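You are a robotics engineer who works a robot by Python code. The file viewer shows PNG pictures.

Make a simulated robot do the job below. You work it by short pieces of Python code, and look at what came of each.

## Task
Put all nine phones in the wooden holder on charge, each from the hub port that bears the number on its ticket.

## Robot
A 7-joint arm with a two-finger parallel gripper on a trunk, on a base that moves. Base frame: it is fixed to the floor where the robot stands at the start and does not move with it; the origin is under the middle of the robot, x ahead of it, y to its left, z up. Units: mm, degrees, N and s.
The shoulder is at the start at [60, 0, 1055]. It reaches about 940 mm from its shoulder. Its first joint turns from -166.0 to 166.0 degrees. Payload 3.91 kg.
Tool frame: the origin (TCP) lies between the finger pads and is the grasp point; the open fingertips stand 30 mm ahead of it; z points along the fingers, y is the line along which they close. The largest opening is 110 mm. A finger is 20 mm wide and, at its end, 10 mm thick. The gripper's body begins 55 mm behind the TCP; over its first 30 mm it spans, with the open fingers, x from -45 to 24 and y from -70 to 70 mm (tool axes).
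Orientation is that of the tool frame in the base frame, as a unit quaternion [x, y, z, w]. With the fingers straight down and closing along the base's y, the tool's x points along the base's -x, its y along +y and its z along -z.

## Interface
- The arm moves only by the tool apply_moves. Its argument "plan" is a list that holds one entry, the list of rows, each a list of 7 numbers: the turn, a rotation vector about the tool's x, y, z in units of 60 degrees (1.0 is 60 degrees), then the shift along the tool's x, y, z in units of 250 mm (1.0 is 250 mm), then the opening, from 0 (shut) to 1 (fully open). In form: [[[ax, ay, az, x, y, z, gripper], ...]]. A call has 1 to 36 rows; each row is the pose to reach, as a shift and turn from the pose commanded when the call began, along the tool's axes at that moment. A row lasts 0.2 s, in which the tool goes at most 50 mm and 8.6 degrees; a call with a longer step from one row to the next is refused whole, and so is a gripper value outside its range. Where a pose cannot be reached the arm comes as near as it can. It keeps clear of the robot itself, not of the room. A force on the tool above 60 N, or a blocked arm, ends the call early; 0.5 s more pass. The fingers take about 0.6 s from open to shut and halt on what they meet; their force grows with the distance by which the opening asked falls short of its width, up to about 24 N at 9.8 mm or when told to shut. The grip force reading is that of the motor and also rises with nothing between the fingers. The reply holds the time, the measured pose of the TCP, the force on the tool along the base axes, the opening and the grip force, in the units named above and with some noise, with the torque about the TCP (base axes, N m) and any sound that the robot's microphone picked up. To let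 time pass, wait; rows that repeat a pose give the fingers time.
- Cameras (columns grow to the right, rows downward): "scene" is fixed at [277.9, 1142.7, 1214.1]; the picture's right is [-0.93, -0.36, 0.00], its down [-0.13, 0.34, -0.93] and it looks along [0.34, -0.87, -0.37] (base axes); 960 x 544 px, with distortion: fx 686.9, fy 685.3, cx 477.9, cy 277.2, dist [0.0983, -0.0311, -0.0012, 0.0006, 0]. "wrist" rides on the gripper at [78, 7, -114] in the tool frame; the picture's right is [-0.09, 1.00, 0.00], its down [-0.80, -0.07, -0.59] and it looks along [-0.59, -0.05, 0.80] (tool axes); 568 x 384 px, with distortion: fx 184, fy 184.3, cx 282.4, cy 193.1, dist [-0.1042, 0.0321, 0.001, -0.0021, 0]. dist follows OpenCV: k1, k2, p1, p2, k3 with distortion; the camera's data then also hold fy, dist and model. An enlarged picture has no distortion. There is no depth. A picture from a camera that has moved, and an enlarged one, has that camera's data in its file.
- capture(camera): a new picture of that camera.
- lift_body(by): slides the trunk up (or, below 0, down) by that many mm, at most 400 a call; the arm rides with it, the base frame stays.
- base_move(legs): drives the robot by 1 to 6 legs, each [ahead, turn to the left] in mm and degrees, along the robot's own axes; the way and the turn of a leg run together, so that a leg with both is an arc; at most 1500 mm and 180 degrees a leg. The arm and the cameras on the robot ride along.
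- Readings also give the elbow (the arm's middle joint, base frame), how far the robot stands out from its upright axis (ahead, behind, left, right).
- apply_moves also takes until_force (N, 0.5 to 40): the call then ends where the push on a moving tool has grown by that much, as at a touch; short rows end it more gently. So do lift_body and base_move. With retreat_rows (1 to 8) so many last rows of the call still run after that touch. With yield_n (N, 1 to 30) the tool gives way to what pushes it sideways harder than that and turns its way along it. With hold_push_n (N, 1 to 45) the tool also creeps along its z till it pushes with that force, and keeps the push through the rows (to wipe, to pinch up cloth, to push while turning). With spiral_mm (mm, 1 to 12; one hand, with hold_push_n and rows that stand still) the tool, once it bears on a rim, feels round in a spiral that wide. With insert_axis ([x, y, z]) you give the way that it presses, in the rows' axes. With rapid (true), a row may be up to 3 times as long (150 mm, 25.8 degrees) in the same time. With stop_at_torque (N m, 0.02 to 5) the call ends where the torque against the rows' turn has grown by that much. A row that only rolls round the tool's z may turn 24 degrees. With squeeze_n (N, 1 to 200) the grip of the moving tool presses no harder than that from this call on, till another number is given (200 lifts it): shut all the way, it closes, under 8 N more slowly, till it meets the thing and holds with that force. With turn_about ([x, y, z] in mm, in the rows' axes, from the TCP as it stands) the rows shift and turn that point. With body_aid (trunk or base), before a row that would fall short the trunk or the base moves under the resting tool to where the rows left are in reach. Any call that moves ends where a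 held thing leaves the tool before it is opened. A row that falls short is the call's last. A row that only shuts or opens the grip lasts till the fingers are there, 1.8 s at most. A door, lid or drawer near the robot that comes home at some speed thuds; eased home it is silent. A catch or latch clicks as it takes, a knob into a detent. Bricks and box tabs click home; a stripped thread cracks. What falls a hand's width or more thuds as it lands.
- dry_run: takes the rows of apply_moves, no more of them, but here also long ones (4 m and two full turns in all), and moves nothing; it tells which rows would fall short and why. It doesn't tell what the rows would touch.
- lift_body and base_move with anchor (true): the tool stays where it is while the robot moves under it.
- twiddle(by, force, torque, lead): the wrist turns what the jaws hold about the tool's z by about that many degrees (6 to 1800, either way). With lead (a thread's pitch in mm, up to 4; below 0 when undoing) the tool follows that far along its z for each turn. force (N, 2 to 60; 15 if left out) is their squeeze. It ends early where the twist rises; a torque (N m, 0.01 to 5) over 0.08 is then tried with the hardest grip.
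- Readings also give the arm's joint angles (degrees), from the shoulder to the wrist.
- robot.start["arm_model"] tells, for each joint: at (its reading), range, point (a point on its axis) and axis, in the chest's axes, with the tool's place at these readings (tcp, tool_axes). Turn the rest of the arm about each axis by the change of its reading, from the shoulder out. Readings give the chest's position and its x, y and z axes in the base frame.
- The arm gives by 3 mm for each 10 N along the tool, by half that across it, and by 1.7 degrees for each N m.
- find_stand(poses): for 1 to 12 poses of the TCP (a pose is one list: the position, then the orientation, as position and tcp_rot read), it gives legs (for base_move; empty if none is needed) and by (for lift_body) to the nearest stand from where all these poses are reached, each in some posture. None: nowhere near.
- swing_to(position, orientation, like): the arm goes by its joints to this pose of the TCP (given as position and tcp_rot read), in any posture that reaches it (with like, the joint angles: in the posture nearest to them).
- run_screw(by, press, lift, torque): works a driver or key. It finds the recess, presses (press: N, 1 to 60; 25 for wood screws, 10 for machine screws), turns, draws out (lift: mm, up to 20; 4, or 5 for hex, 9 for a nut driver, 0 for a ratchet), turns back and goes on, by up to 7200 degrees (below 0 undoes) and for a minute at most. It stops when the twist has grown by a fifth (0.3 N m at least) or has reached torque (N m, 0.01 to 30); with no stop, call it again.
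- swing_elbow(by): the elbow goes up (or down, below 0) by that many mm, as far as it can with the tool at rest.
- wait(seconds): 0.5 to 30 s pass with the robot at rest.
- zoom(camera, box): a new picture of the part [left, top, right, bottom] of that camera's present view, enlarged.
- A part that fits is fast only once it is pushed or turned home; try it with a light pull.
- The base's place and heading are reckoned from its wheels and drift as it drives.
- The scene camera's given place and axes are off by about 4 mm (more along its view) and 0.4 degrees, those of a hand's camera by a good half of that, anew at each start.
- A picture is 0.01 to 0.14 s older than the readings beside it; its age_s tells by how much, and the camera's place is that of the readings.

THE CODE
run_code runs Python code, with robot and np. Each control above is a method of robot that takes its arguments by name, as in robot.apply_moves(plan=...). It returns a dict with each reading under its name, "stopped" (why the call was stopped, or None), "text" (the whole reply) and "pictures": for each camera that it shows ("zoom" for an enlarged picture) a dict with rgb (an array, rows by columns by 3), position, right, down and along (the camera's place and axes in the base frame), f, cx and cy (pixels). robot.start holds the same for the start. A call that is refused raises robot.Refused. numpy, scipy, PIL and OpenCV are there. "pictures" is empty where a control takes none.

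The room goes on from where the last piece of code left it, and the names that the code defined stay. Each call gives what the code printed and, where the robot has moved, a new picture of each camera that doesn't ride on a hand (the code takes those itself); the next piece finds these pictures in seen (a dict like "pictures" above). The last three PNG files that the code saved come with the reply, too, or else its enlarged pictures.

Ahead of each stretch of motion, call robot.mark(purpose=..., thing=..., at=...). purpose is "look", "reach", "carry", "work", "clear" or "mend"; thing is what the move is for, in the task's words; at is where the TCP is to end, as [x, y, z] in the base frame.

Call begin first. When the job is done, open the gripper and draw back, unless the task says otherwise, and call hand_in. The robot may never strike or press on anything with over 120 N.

Request:
begin()

```text
The code runs in /workdir/runs/start0.
time_s: 0.0
position: [410.2, -34.5, 1046.4]
tcp_rot: [0.0, 1.0, 0.0, -0.001]
contact_force: [0.7, -0.5, -0.1]
wrist_torque: [0.05, 0.0, -0.01]
grip_width: 109.9
gripper_force: 0.0
joint angles: [6.3, 1.9, 0.5, 125.3, 0.0, 52.8, -5.8]
elbow: [110.8, -4.9, 1433.9]
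trunk travel left (down, up): [-500.0, 110.0]
robot x, y, heading: [3.5, 1.9, -0.0]
stands out: [459.0, 250.0, 258.0, 258.0]
chest position: [0.4, 1.3, 1055.0]
chest axes: [[1.0, 0.0, 0.0], [0.0, 1.0, -0.0001], [0.0, 0.0001, 1.0]]
at 0 s; pictures: scene
```

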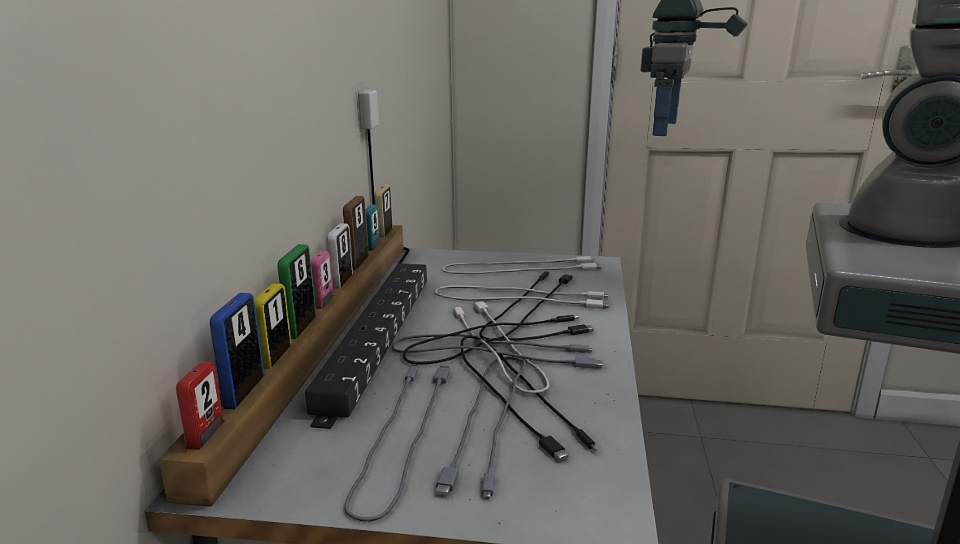

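```python
print(robot.start.keys())
print({k:v for k,v in robot.start.items() if k not in('pictures',)})
from PIL import Image
r=robot.capture(camera='wrist')
p=r['pictures']['wrist']
print({k:v for k,v in p.items() if k!='rgb'})
Image.fromarray(p['rgb']).resize((1136,768),Image.LANCZOS).save('w0.png')
z=robot.zoom(camera='scene',box=[140,170,460,520]); Image.fromarray(z['pictures']['zoom']['rgb']).save('z0.png')
print({k:v for k,v in z['pictures']['zoom'].items() if k!='rgb'},z['pictures']['zoom']['rgb'].shape)
z=robot.zoom(camera='scene',box=[330,240,660,530]); Image.fromarray(z['pictures']['zoom']['rgb']).save('z1.png')
```

```text
dict_keys(['stopped', 'text', 'time_s', 'position', 'tcp_rot', 'contact_force', 'wrist_torque', 'grip_width', 'gripper_force', 'joint angles', 'elbow', 'trunk travel left (down, up)', 'robot x, y, heading', 'stands out', 'chest position', 'chest axes', 'pictures', 'arm_model'])
{'stopped': None, 'text': 'time_s: 0.0\nposition: [410.2, -34.5, 1046.4]\ntcp_rot: [0.0, 1.0, 0.0, -0.001]\ncontact_force: [0.7, -0.5, -0.1]\nwrist_torque: [0.05, 0.0, -0.01]\ngrip_width: 109.9\ngripper_force: 0.0\njoint angles: [6.3, 1.9, 0.5, 125.3, 0.0, 52.8, -5.8]\nelbow: [110.8, -4.9, 1433.9]\ntrunk travel left (down, up): [-500.0, 110.0]\nrobot x, y, heading: [3.5, 1.9, -0.0]\nstands out: [459.0, 250.0, 258.0, 258.0]\nchest position: [0.4, 1.3, 1055.0]\nchest axes: [[1.0, 0.0, 0.0], [0.0, 1.0, -0.0001], [0.0, 0.0001, 1.0]]', 'time_s': 0.0, 'position': [410.2, -34.5, 1046.4], 'tcp_rot': [0.0, 1.0, 0.0, -0.001], 'contact_force': [0.7, -0.5, -0.1], 'wrist_torque': [0.05, 0.0, -0.01], 'grip_width': 109.9, 'gripper_force': 0.0, 'joint angles': [6.3, 1.9, 0.5, 125.3, 0.0, 52.8, -5.8], 'elbow': [110.8, -4.9, 1433.9], 'trunk travel left (down, up)': [-500.0, 110.0], 'robot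 x, y, heading': [3.5, 1.9, -0.0], 'stands out': [459.0, 250.0, 258.0, 258.0], 'chest position': [0.4, 1.3, 1055.0], 'chest axes': [[1.0, 0.0, 0.0], [0.0, 1.0, -0.0001], [0.0, 0.0001, 1.0]], 'arm_model': {'at': [6.29, 1.92, 0.5, 125.3, -0.02, 52.78, -5.77], 'range': [[-164.0, 164.0], [-84.0, 118.0], [-147.0, 147.0], [2.0, 147.0], [-164.0, 164.0], [-115.0, 115.0], [-172.0, 172.0]], 'point': [[60.0, -0.1, -159.9], [60.0, -0.1, 0.1], [63.8, -0.5, 114.0], [110.2, -5.3, 378.6], [221.7, -16.6, 340.9], [410.3, -35.6, 196.9], [410.3, -35.6, 126.9]], 'axis': [[0.0, 0.0001, -1.0], [0.1095, 0.994, 0.0001], [0.0333, -0.0037, 0.9994], [0.1007, 0.9949, 0.0004], [0.7922, -0.08, -0.605], [0.1005, 0.9949, 0.0], [-0.0002, 0.0001, -1.0]], 'slides': [False, False, False, False, False, False, False], 'tcp': [410.2, -35.6, -8.1], 'tool_axes': [[-1.0, -0.0001, 0.0002], [-0.0001, 1.0, 0.0001], [-0.0002, 0.0001, -1.0]]}}
{'position': array([ 332.9,  -29.3, 1160.8]), 'right': array([ 8.790e-02,  9.961e-01, -4.000e-04]), 'down': array([ 0.8002, -0.0704,  0.5955]), 'along': array([ 0.5932, -0.0526, -0.8033]), 'f': 184.0, 'cx': 282.4, 'cy': 193.1, 'fy': 184.3, 'dist': array([-0.1042,  0.0321,  0.001 , -0.0021,  0.    ]), 'model': 'radial', 'age_s': 0.119}
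{'position': array([ 277.9, 1142.7, 1214.1]), 'right': array([-0.9318, -0.363 ,  0.    ]), 'down': array([-0.1337,  0.3431, -0.9297]), 'along': array([ 0.3375, -0.8663, -0.3682]), 'f': 1073.8, 'cx': 752.5, 'cy': 167.4, 'age_s': 0.124} (544, 960, 3)
at 0 s; pictures: w0.png, z0.png, z1.png
```

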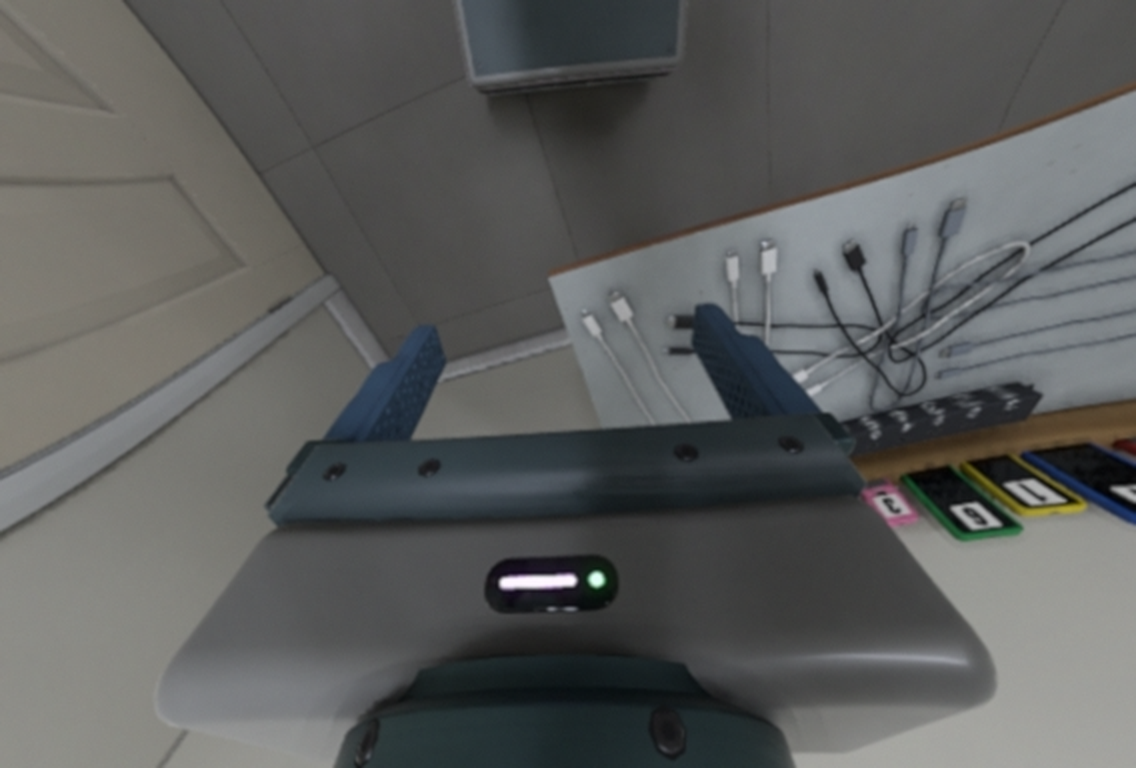

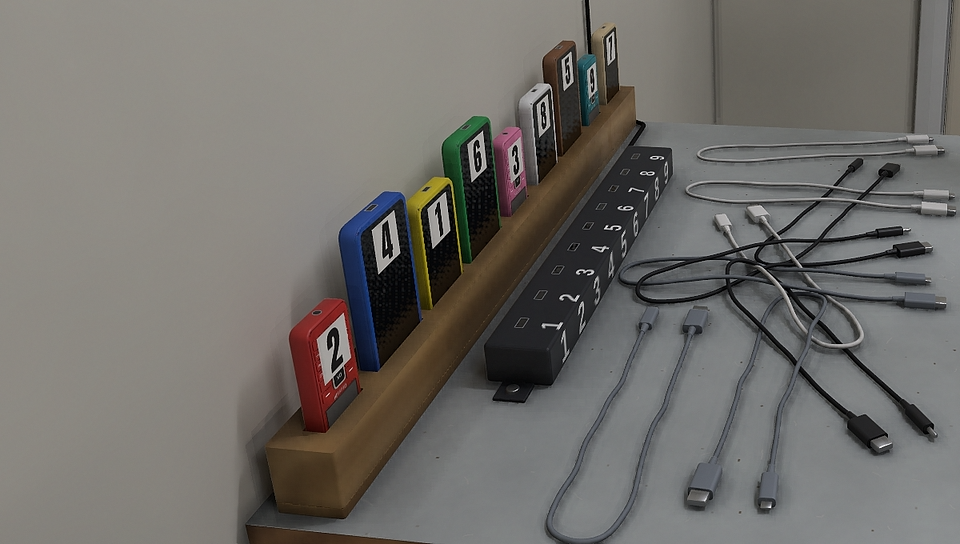

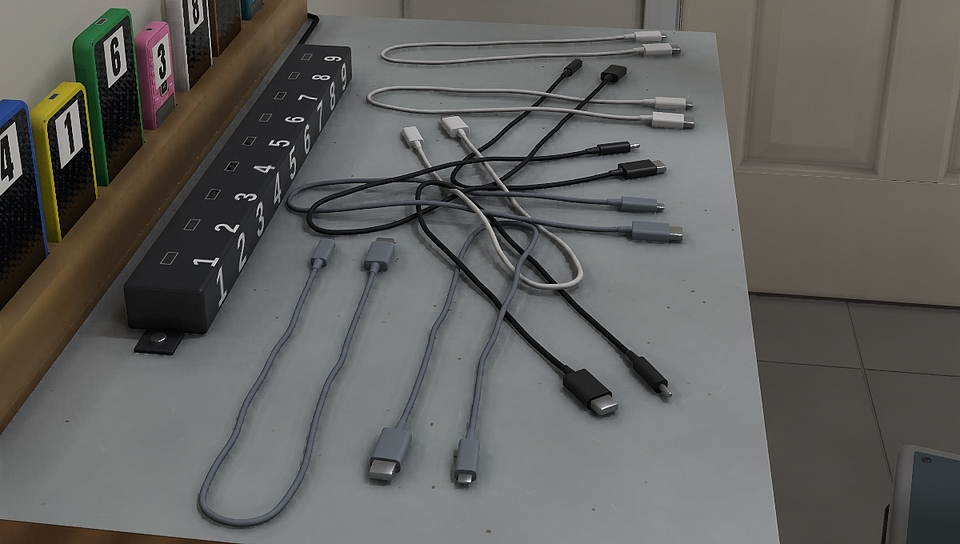

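```python
def Z(box,name,cam='scene'):
    z=robot.zoom(camera=cam,box=box)['pictures']['zoom']; Image.fromarray(z['rgb']).save(name); return z
za=Z([160,335,290,410],'a.png');zb=Z([200,262,330,335],'b.png');zc=Z([260,222,370,284],'c.png')
print(za['f'],zb['f'],zc['f'])
```

```text
4992.0 5130.6 6036.1
at 0 s; pictures: a.png, b.png, c.png
```

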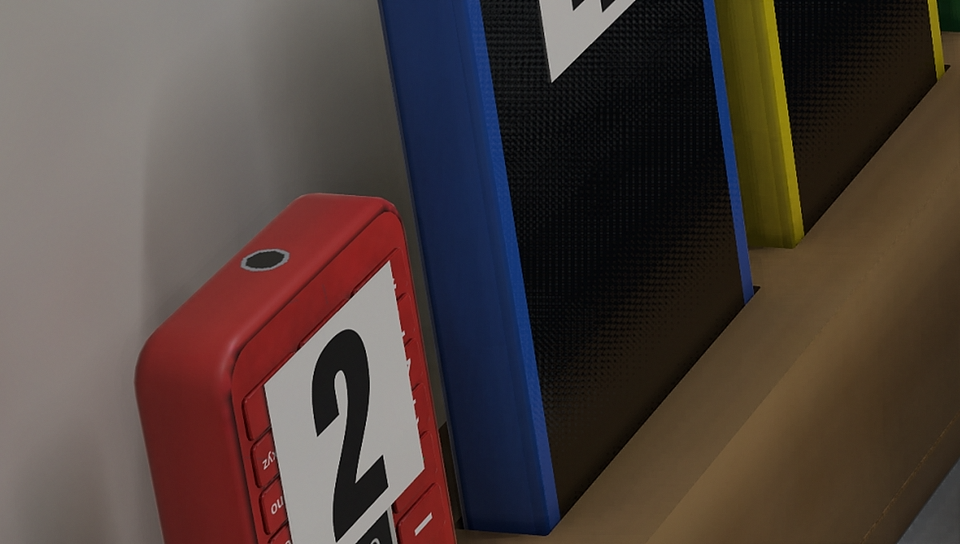

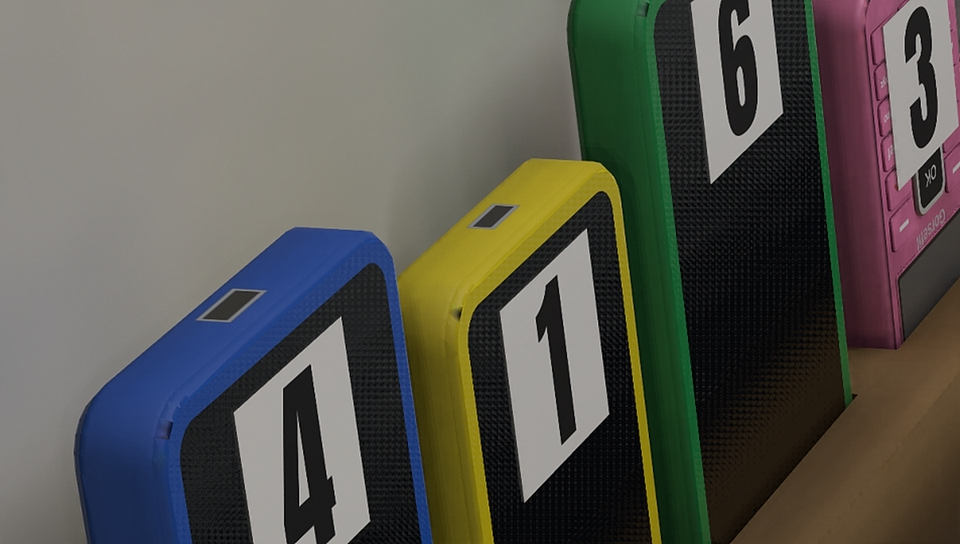

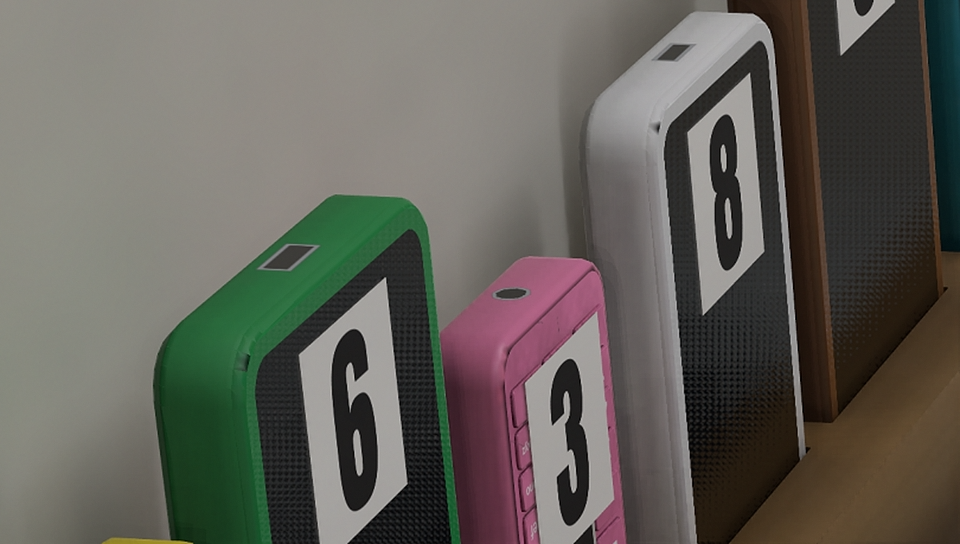

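```python
zd=Z([315,175,425,237],'a.png');ze=Z([295,330,445,430],'b.png');zf=Z([340,255,470,340],'c.png')
```

```text
at 0 s; pictures: a.png, b.png, c.png
```

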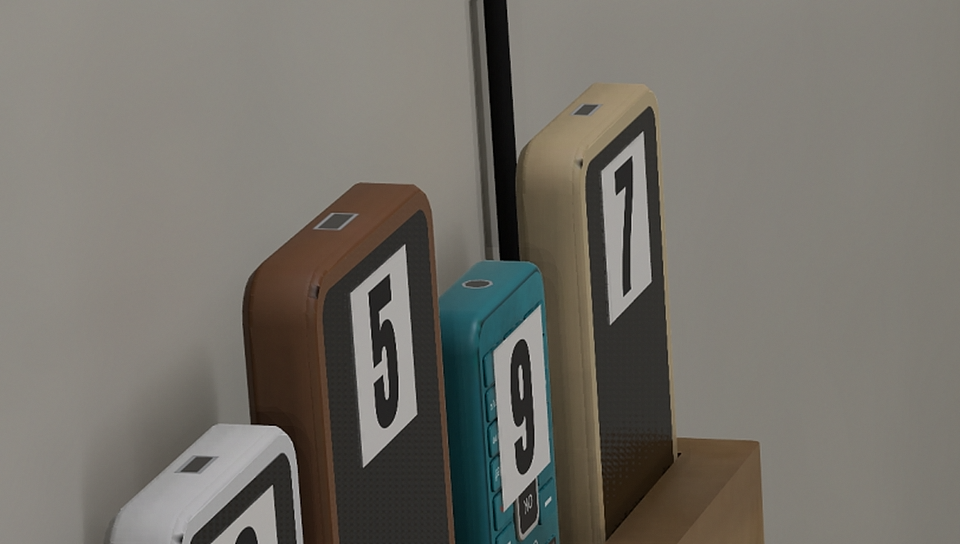

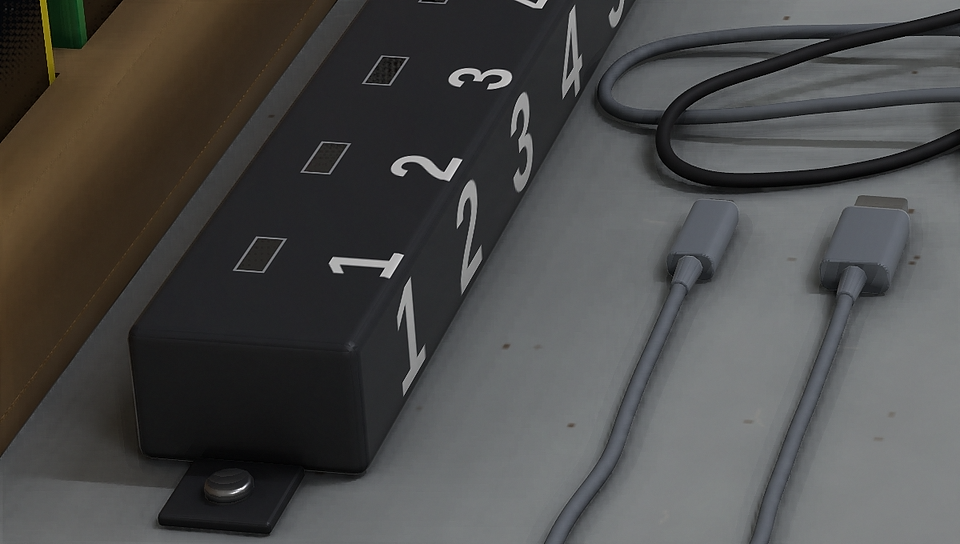

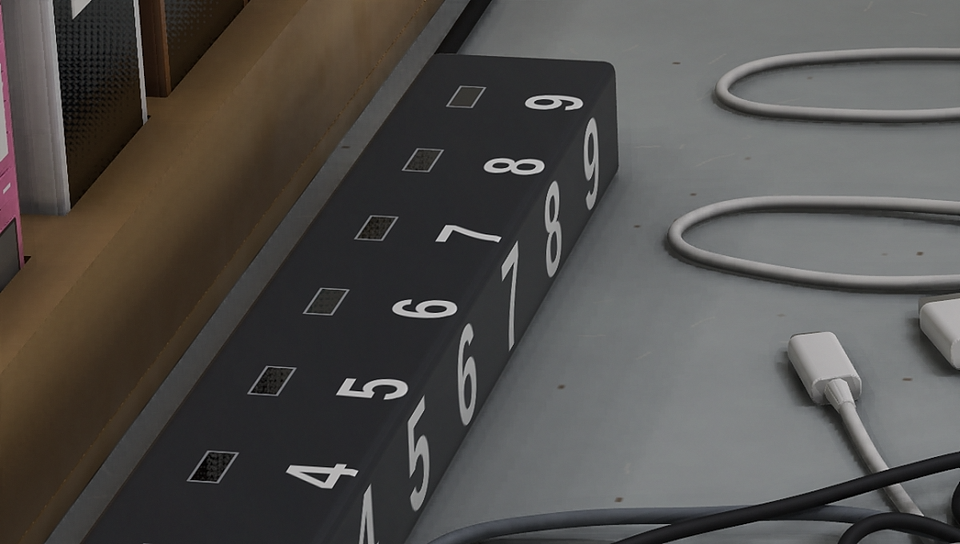

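```python
zg=Z([415,450,525,512],'a.png');zh=Z([515,410,625,472],'b.png');zi=Z([525,310,635,372],'c.png')
```

```text
at 0 s; pictures: a.png, b.png, c.png
```

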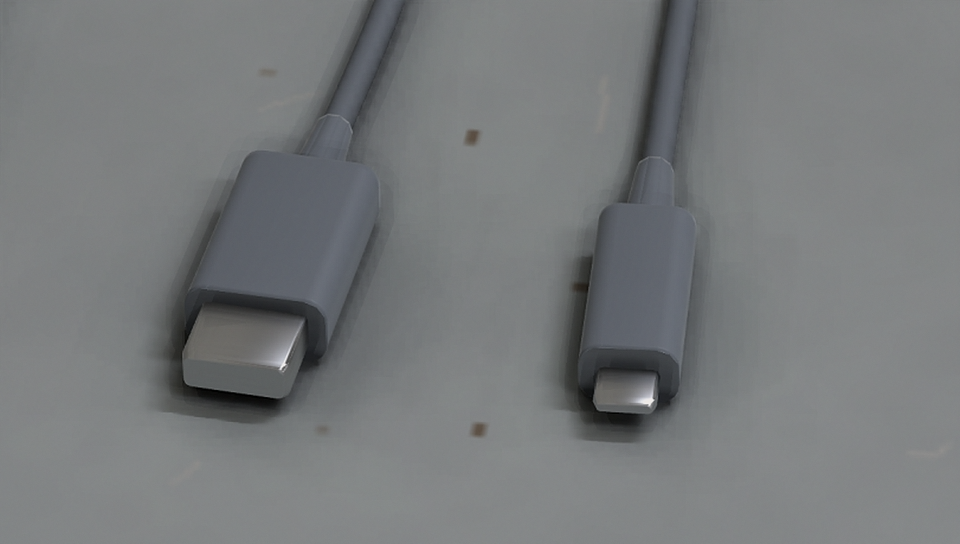

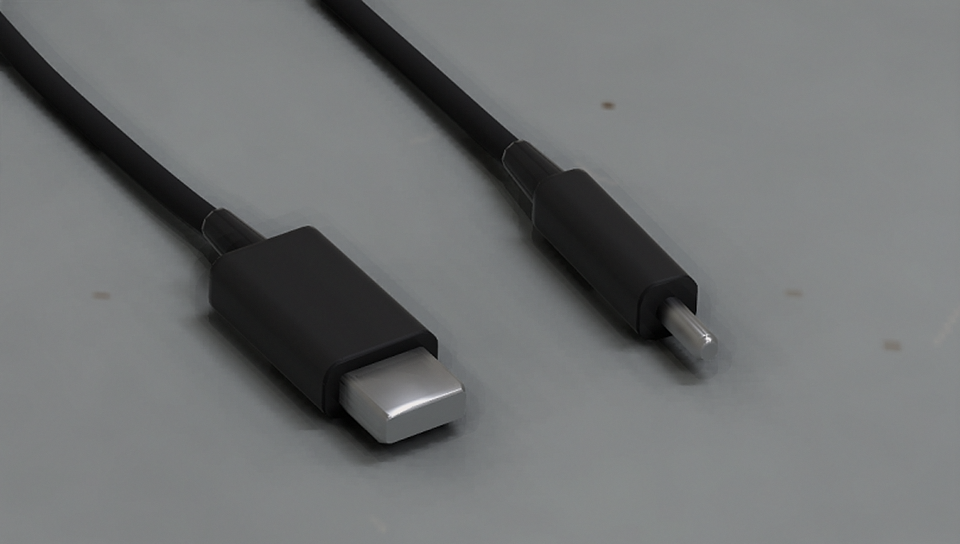

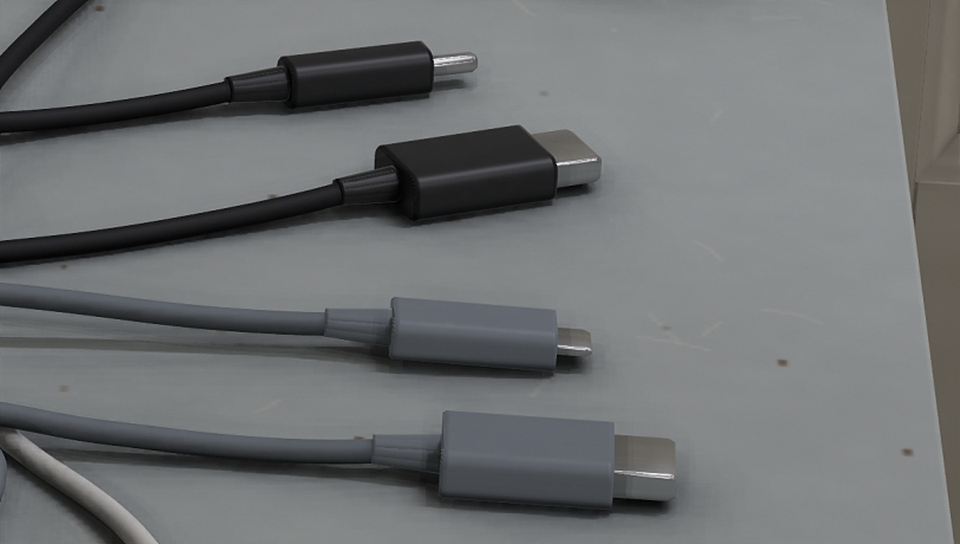

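```python
zj=Z([520,250,630,312],'a.png');zk=Z([425,285,535,347],'b.png');zl=Z([380,340,490,402],'c.png')
```

```text
at 0 s; pictures: a.png, b.png, c.png
```

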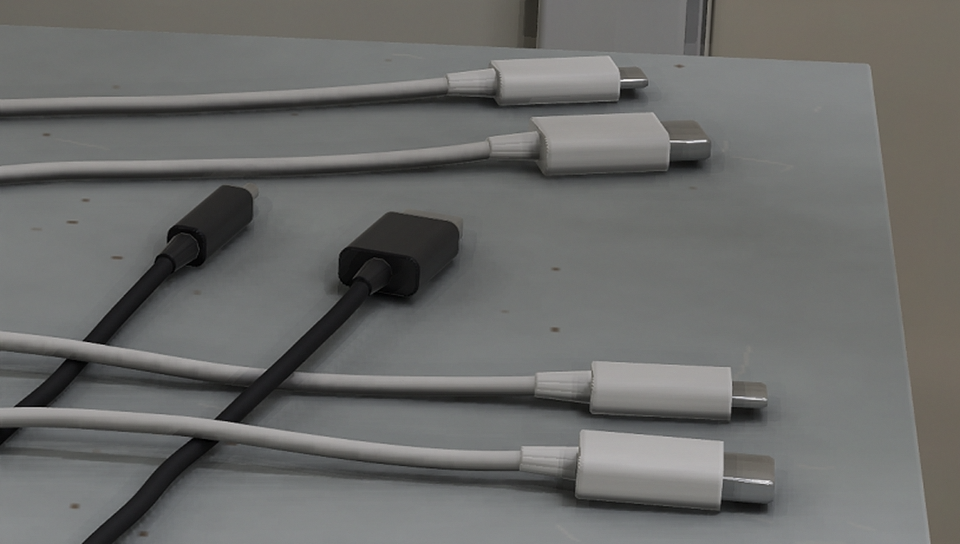

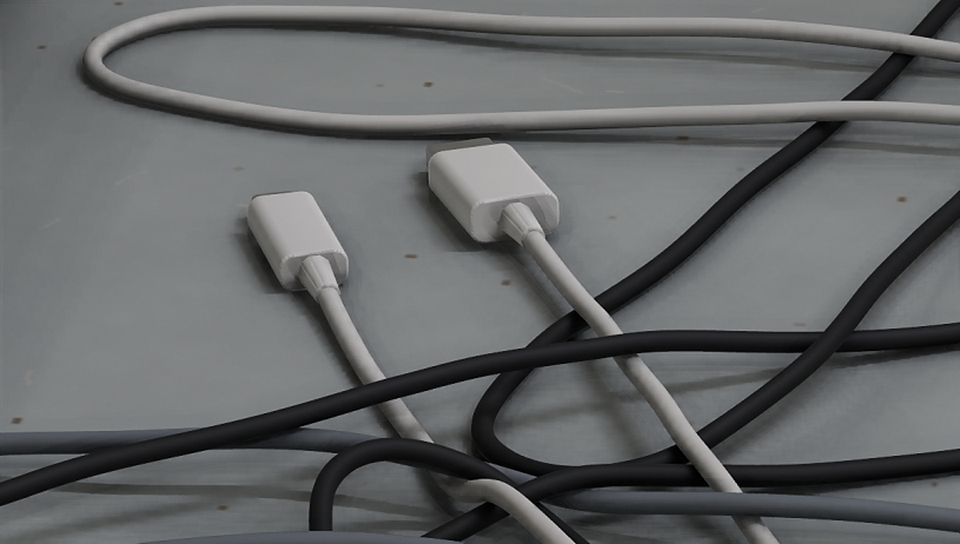

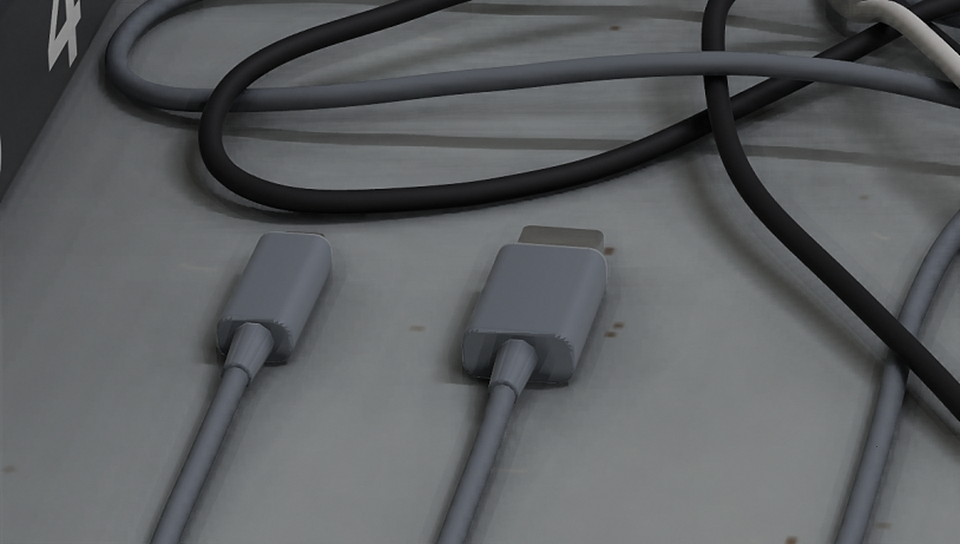

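```python
import cv2
from scipy.spatial.transform import Rotation as Rot, Slerp
def ray(p,u,v):
    fy=p.get('fy',p['f'])
    if 'dist' in p and p['dist'] is not None:
        K=np.array([[p['f'],0,p['cx']],[0,fy,p['cy']],[0,0,1]])
        x,y=cv2.undistortPointsIter(np.array([[[u,v]]],float),K,np.array(p['dist'],float),None,None,(3,100,1e-9))[0,0]
    else: x,y=(u-p['cx'])/p['f'],(v-p['cy'])/fy
    d=np.array(p['along'])+x*np.array(p['right'])+y*np.array(p['down'])
    return np.array(p['position'],float),d/np.linalg.norm(d)
def proj(p,P):
    P=np.atleast_2d(P)-np.array(p['position']); 
    M=np.array([p['right'],p['down'],p['along']]).T
    c=np.linalg.solve(M,P.T).T
    x,y=c[:,0]/c[:,2],c[:,1]/c[:,2]
    if 'dist' in p and p['dist'] is not None:
        k1,k2,p1,p2,k3=p['dist']; r2=x*x+y*y; s=1+k1*r2+k2*r2*r2+k3*r2**3
        x,y=x*s+2*p1*x*y+p2*(r2+2*x*x),y*s+p1*(r2+2*y*y)+2*p2*x*y
    return np.squeeze(np.c_[p['f']*x+p['cx'],p.get('fy',p['f'])*y+p['cy']])
def onz(p,u,v,z):
    o,d=ray(p,u,v); return o+d*(z-o[2])/d[2]
def tri(*rs):
    A=np.zeros((3,3));b=np.zeros(3)
    for o,d in rs:
        M=np.eye(3)-np.outer(d,d);A+=M;b+=M@o
    P=np.linalg.solve(A,b)
    return P,[round(float(np.linalg.norm(np.cross(P-o,d))),2) for o,d in rs]
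np.set_printoptions(precision=2,suppress=True,linewidth=150)
w0=p
wa=Z([270,110,410,205],'a.png','wrist');wb=Z([395,85,535,180],'b.png','wrist');wc=Z([415,175,568,278],'c.png','wrist')
print(wa['rgb'].shape,wa['f'],wa['cx'],wa['cy'],wa['along'])
```

```text
(383, 568, 3) 694.8 49.0 335.9 [ 0.59 -0.05 -0.8 ]
at 0 s; pictures: a.png, b.png, c.png
```

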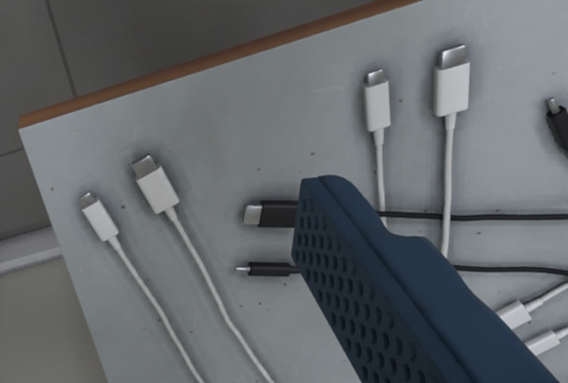

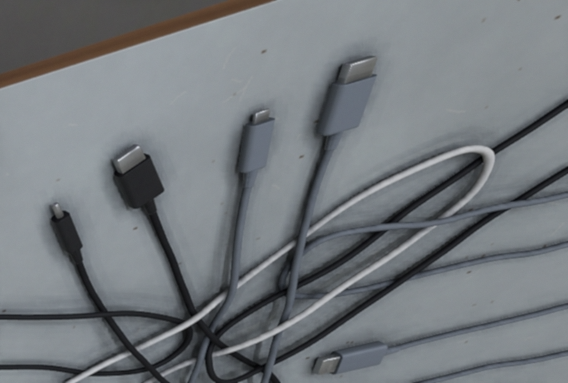

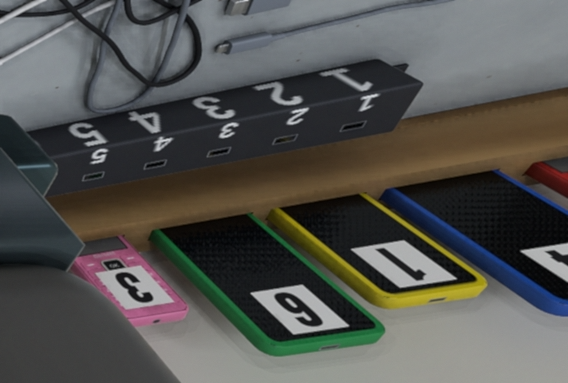

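```python
pairs={'corner':((zj,869,64),(wa,20,129)),'spot1':((zi,782,362),(wb,263,52)),'spot2':((zi,907,452),(wb,386,16)),
'spot3':((zj,555,269),(wa,259,169)),'spot4':((zj,555,329),(wa,313,154)),
'h1':((ze,260,254),(wc,353,126)),'h2':((ze,326,157),(wc,286,139)),'h3':((ze,386,70),(wc,219,152)),'h4':((zf,213,467),(wc,155,164)),'h5':((zf,272,381),(wc,93,176)),
'p1':((zb,494,216),(wc,437,299)),'p6':((zc,289,257),(wc,330,347)),'p3':((zc,510,293),(wc,156,321))}
for k,(a,b) in pairs.items(): print(k,*tri(ray(*a),ray(*b)))
zr=Z([620,0,780,145],'a.png')
zs=Z([660,0,960,400],'b.png')
```

```text
corner [467.53 -57.46 783.59] [0.46, 0.46]
spot1 [407.25 308.84 780.9 ] [1.28, 1.28]
spot2 [388.28 348.28 791.37] [7.55, 7.55]
spot3 [503.18  76.72 782.37] [0.61, 0.61]
spot4 [496.48 106.36 782.42] [0.86, 0.86]
h1 [694.64 550.44 812.27] [1.55, 1.55]
h2 [703.9  508.63 812.75] [1.37, 1.37]
h3 [713.81 466.14 812.62] [1.42, 1.42]
h4 [723.37 424.02 812.59] [1.24, 1.24]
h5 [733.04 381.8  812.66] [1.19, 1.19]
p1 [765.32 552.6  910.45] [1.29, 1.29]
p6 [783.09 475.31 930.97] [1.31, 1.31]
p3 [801.08 397.52 896.91] [1.09, 1.09]
at 0 s; pictures: a.png, b.png
```

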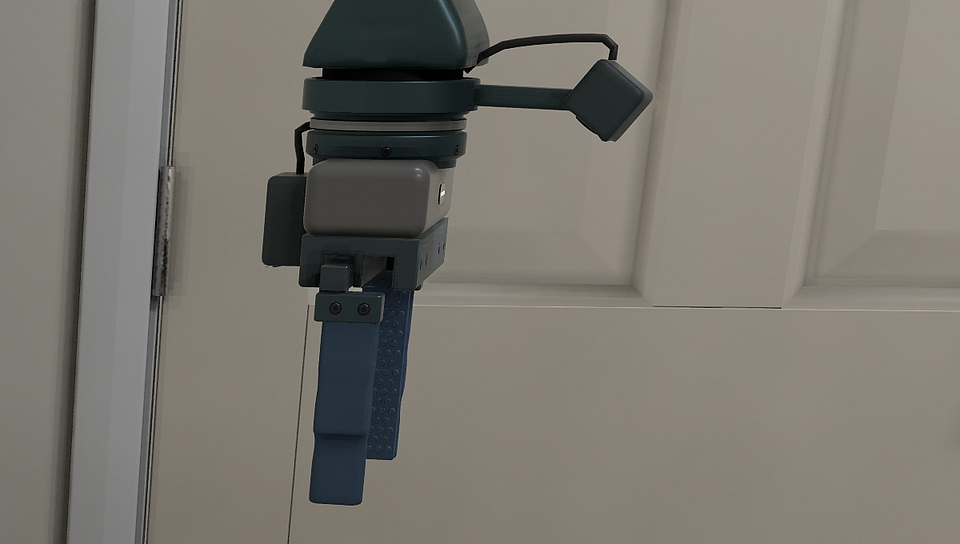

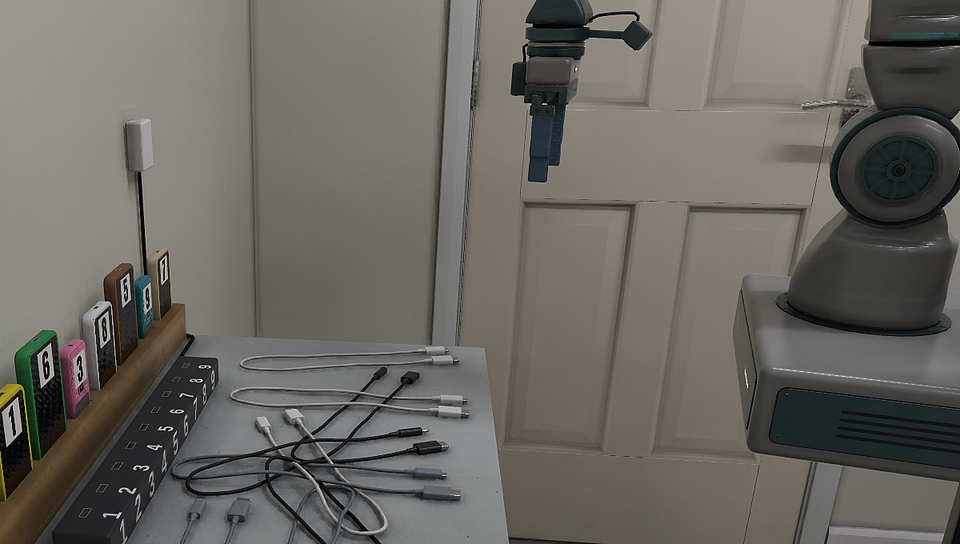

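```python
ZT=782.3; ZH=812.5
hp={1:(ze,260,254),2:(ze,326,157),3:(ze,386,70),4:(zf,213,467),5:(zf,272,381),6:(zf,326,301),7:(zf,376,228),8:(zf,422,160),9:(zf,465,97)}
H0={k:onz(*v,ZH) for k,v in hp.items()}
A=np.array(list(H0.values())); dv=np.polyfit(np.arange(9),A,1)[0]; print(dv,np.linalg.norm(dv))
ang=np.arctan2(dv[0],-dv[1]); print(np.degrees(ang))
N=np.array([np.cos(ang),np.sin(ang),0]); T=np.array([-np.sin(ang),np.cos(ang),0]); UP=np.array([0,0,1.])
TB=np.array([N,T,UP])
for k in H0: print(k,H0[k],TB@H0[k])
for k in ('p1','p6','p3','corner'): a,b=pairs[k]; print(k,TB@tri(ray(*a),ray(*b))[0])
sp={2:(za,265,260),4:(zb,231,305),1:(zb,494,216),6:(zc,289,257),3:(zc,510,293),8:(zc,674,52),5:(zd,335,221),9:(zd,477,284),7:(zd,586,110)}
def onplane(p,u,v,n,c):
    o,d=ray(p,u,v); return o+d*(c-o@n)/(d@n)
for k,v in sp.items(): print(k,TB@onplane(*v,N,869))
def ortho(pics,z,s0=400,s1=920,l0=-200,l1=620,sc=1.6):
    # rows: s descending (wall on top); columns: l descending (left on left)
    ss=np.arange(s1,s0,-1/sc); ll=np.arange(l1,l0,-1/sc)
    L,S=np.meshgrid(ll,ss); P=S.reshape(-1,1)*N+L.reshape(-1,1)*T+z*UP
    out=np.zeros(L.shape+(3,),np.uint8)
    for p in pics:
        uv=proj(p,P).reshape(L.shape+(2,)).astype(np.float32)
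        fr=((P-p['position'])@p['along']).reshape(L.shape)>1
        im=cv2.remap(p['rgb'],uv[...,0],uv[...,1],cv2.INTER_CUBIC)
        h,w=p['rgb'].shape[:2]; m=fr&(uv[...,0]>0)&(uv[...,0]<w-1)&(uv[...,1]>0)&(uv[...,1]<h-1)
        out[m]=im[m]
    out=np.ascontiguousarray(out)
    st=50 if (s1-s0)>250 else 10
    for s in range(int(np.ceil(s0/st)*st),int(s1),st): 
        y=int((s1-s)*sc); cv2.line(out,(0,y),(8,y),(255,255,0),1); cv2.putText(out,str(s),(10,y+4),0,0.4,(255,255,0),1)
    for l in range(int(np.ceil(l0/st)*st),int(l1),st): 
        x=int((l1-l)*sc); cv2.line(out,(x,out.shape[0]-8),(x,out.shape[0]),(255,255,0),1); cv2.putText(out,str(l),(x-12,out.shape[0]-10),0,0.4,(255,255,0),1)
    return out
def scene_tiles():
    return [robot.zoom(camera='scene',box=b)['pictures']['zoom'] for b in ([140,230,690,544],[280,380,480,544],[440,380,660,520],[300,300,500,413],[460,300,660,413],[380,240,520,320],[500,240,640,320])]
tiles=scene_tiles()
Image.fromarray(ortho(tiles,ZT+4)).save('a.png')
```

```text
[  9.88 -42.4    0.  ] 43.53891825786017
13.119108827684876
1 [692.18 552.42 812.5 ] [799.5  380.89 812.5 ]
2 [702.17 509.81 812.5 ] [799.56 337.13 812.5 ]
3 [711.85 467.7  812.5 ] [799.43 293.92 812.5 ]
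4 [721.62 425.52 812.5 ] [799.37 250.62 812.5 ]
5 [731.42 383.2  812.5 ] [799.31 207.19 812.5 ]
6 [741.52 340.46 812.5 ] [799.44 163.27 812.5 ]
7 [751.35 298.13 812.5 ] [799.41 119.81 812.5 ]
8 [761.38 255.59 812.5 ] [799.52  76.1  812.5 ]
9 [771.29 213.09 812.5 ] [799.53  32.46 812.5 ]
p1 [870.77 364.46 910.45]
p6 [870.54 285.16 930.97]
p3 [870.4  205.32 896.91]
corner [ 442.28 -162.08  783.59]
2 [869.  526.2 896.2]
4 [869.   447.14 930.44]
1 [869.   366.91 910.36]
6 [869.   287.46 930.61]
3 [869.   207.62 896.78]
8 [869.   127.13 910.76]
5 [869.    47.86 931.22]
9 [869.   -33.43 896.85]
7 [ 869.   -113.87  910.98]
at 0 s; pictures: a.png
```

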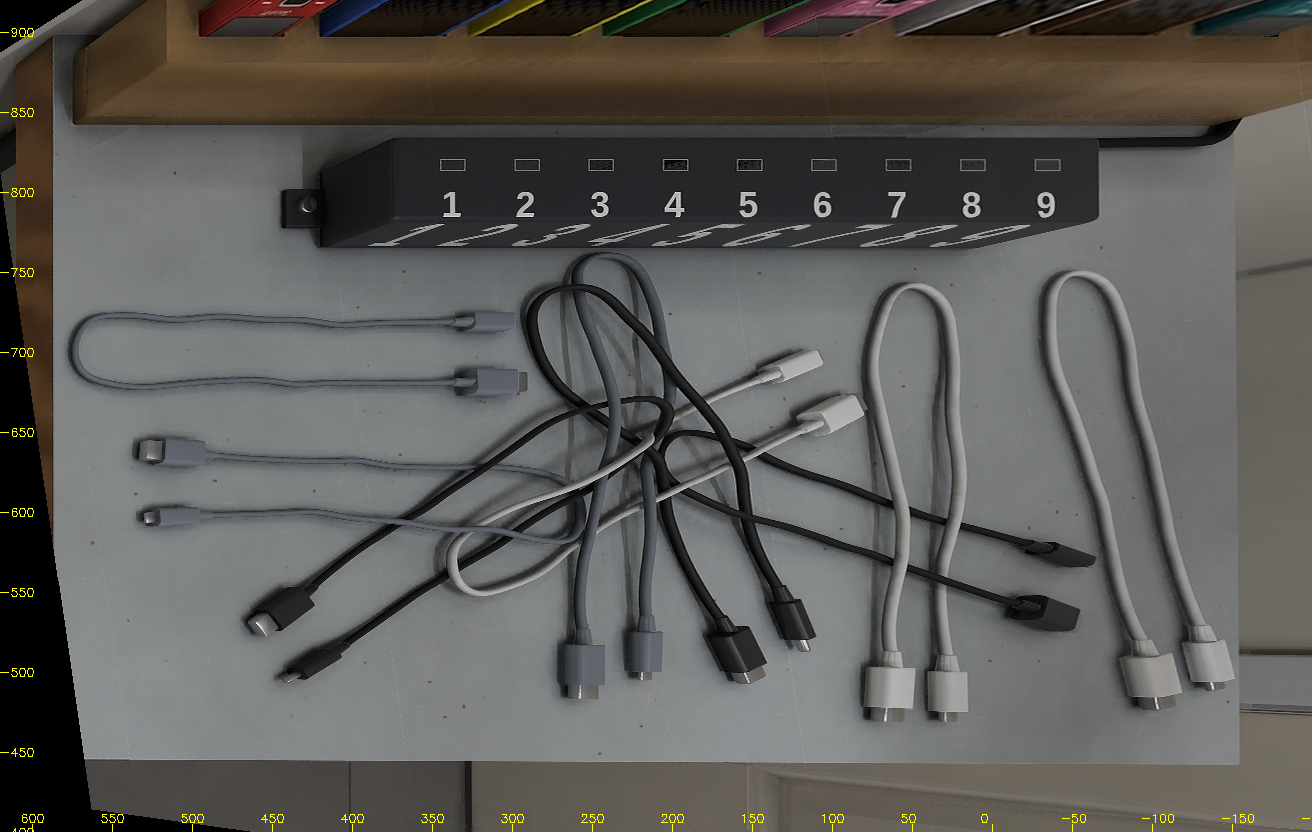

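```python
t1=Z([440,315,560,383],'a.png'); t2=Z([465,345,585,413],'b.png')
z=robot.zoom(camera='wrist',box=[400,130,500,205])['pictures']['zoom']; Image.fromarray(z['rgb']).resize((1136,768),Image.LANCZOS).save('c.png')
# plug sizes
def d3(a,b): return float(np.linalg.norm(a-b))
print('A grey body len',d3(onz(zi,440,497,ZT),onz(zi,612,508,ZT)),'metal',d3(onz(zi,614,498,ZT+2),onz(zi,675,502,ZT+2)))
print('small grey len',d3(onz(zi,390,359,ZT),onz(zi,555,372,ZT)),'metal',d3(onz(zi,557,355,ZT+2),onz(zi,592,357,ZT+2)))
print('barrel len',d3(onz(zi,292,109,ZT),onz(zi,434,92,ZT)),'metal',d3(onz(zi,434,68,ZT+4),onz(zi,478,62,ZT+4)))
print('white len',d3(onz(zj,591,412,ZT),onz(zj,730,420,ZT)),'metal',d3(onz(zj,732,407,ZT+2),onz(zj,767,408,ZT+2)))
print('A width',d3(onz(zg,185,325,ZT+4),onz(zg,328,338,ZT+4)),'metal w',d3(onz(zg,183,385,ZT+2),onz(zg,291,397,ZT+2)))
print('grey width',d3(onz(zg,579,372,ZT+3),onz(zg,681,376,ZT+3)),'metal w',d3(onz(zg,593,405,ZT+3),onz(zg,657,407,ZT+3)))
for nm,p_,c in (('hub1',ze,[(234,270),(263,272),(286,238),(257,237)]),):
    P=[TB@onz(p_,*q,ZH) for q in c]; print(nm,np.array(P))
for nm,p_,c,z in (('p4',zb,[(196,320),(230,322),(266,290),(233,289)],930.4),('p1',zb,[(468,228),(494,229),(520,205),(493,204)],910.4),('p6',zc,[(258,268),(291,270),(320,245),(288,244)],930.6),('p8',zc,[(653,60),(676,61),(695,44),(672,43)],910.7),('p5',zd,[(313,229),(339,230),(358,213),(333,212)],931.2),('p7',zd,[(570,116),(590,117),(603,104),(583,103)],911),('p2',za,[(241,264),(289,256),(265,249),(265,271)],896.2)):
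    P=np.array([TB@onz(p_,*q,z) for q in c]); print(nm,np.ptp(P,axis=0))
```

```text
A grey body len 24.90990543632744 metal 8.77843565753837
small grey len 25.015912558697377 metal 5.2853577571612975
barrel len 25.47016683629361 metal 8.07847284011272
white len 24.92124640783864 metal 6.282613755999986
A width 15.812432634289332 metal w 11.902602099840005
grey width 11.028609758328493 metal w 6.865193691477481
hub1 [[802.67 388.16 812.5 ]
 [796.3  388.09 812.5 ]
 [796.29 373.5  812.5 ]
 [802.62 373.97 812.5 ]]
p4 [ 4.9 11.   0. ]
p1 [4.32 9.76 0.  ]
p6 [ 4.91 10.67  0.  ]
p8 [4.02 9.51 0.  ]
p5 [ 4.79 11.57  0.  ]
p7 [ 4.53 11.02  0.  ]
p2 [5.05 5.38 0.  ]
at 0 s; pictures: a.png, b.png, c.png
```

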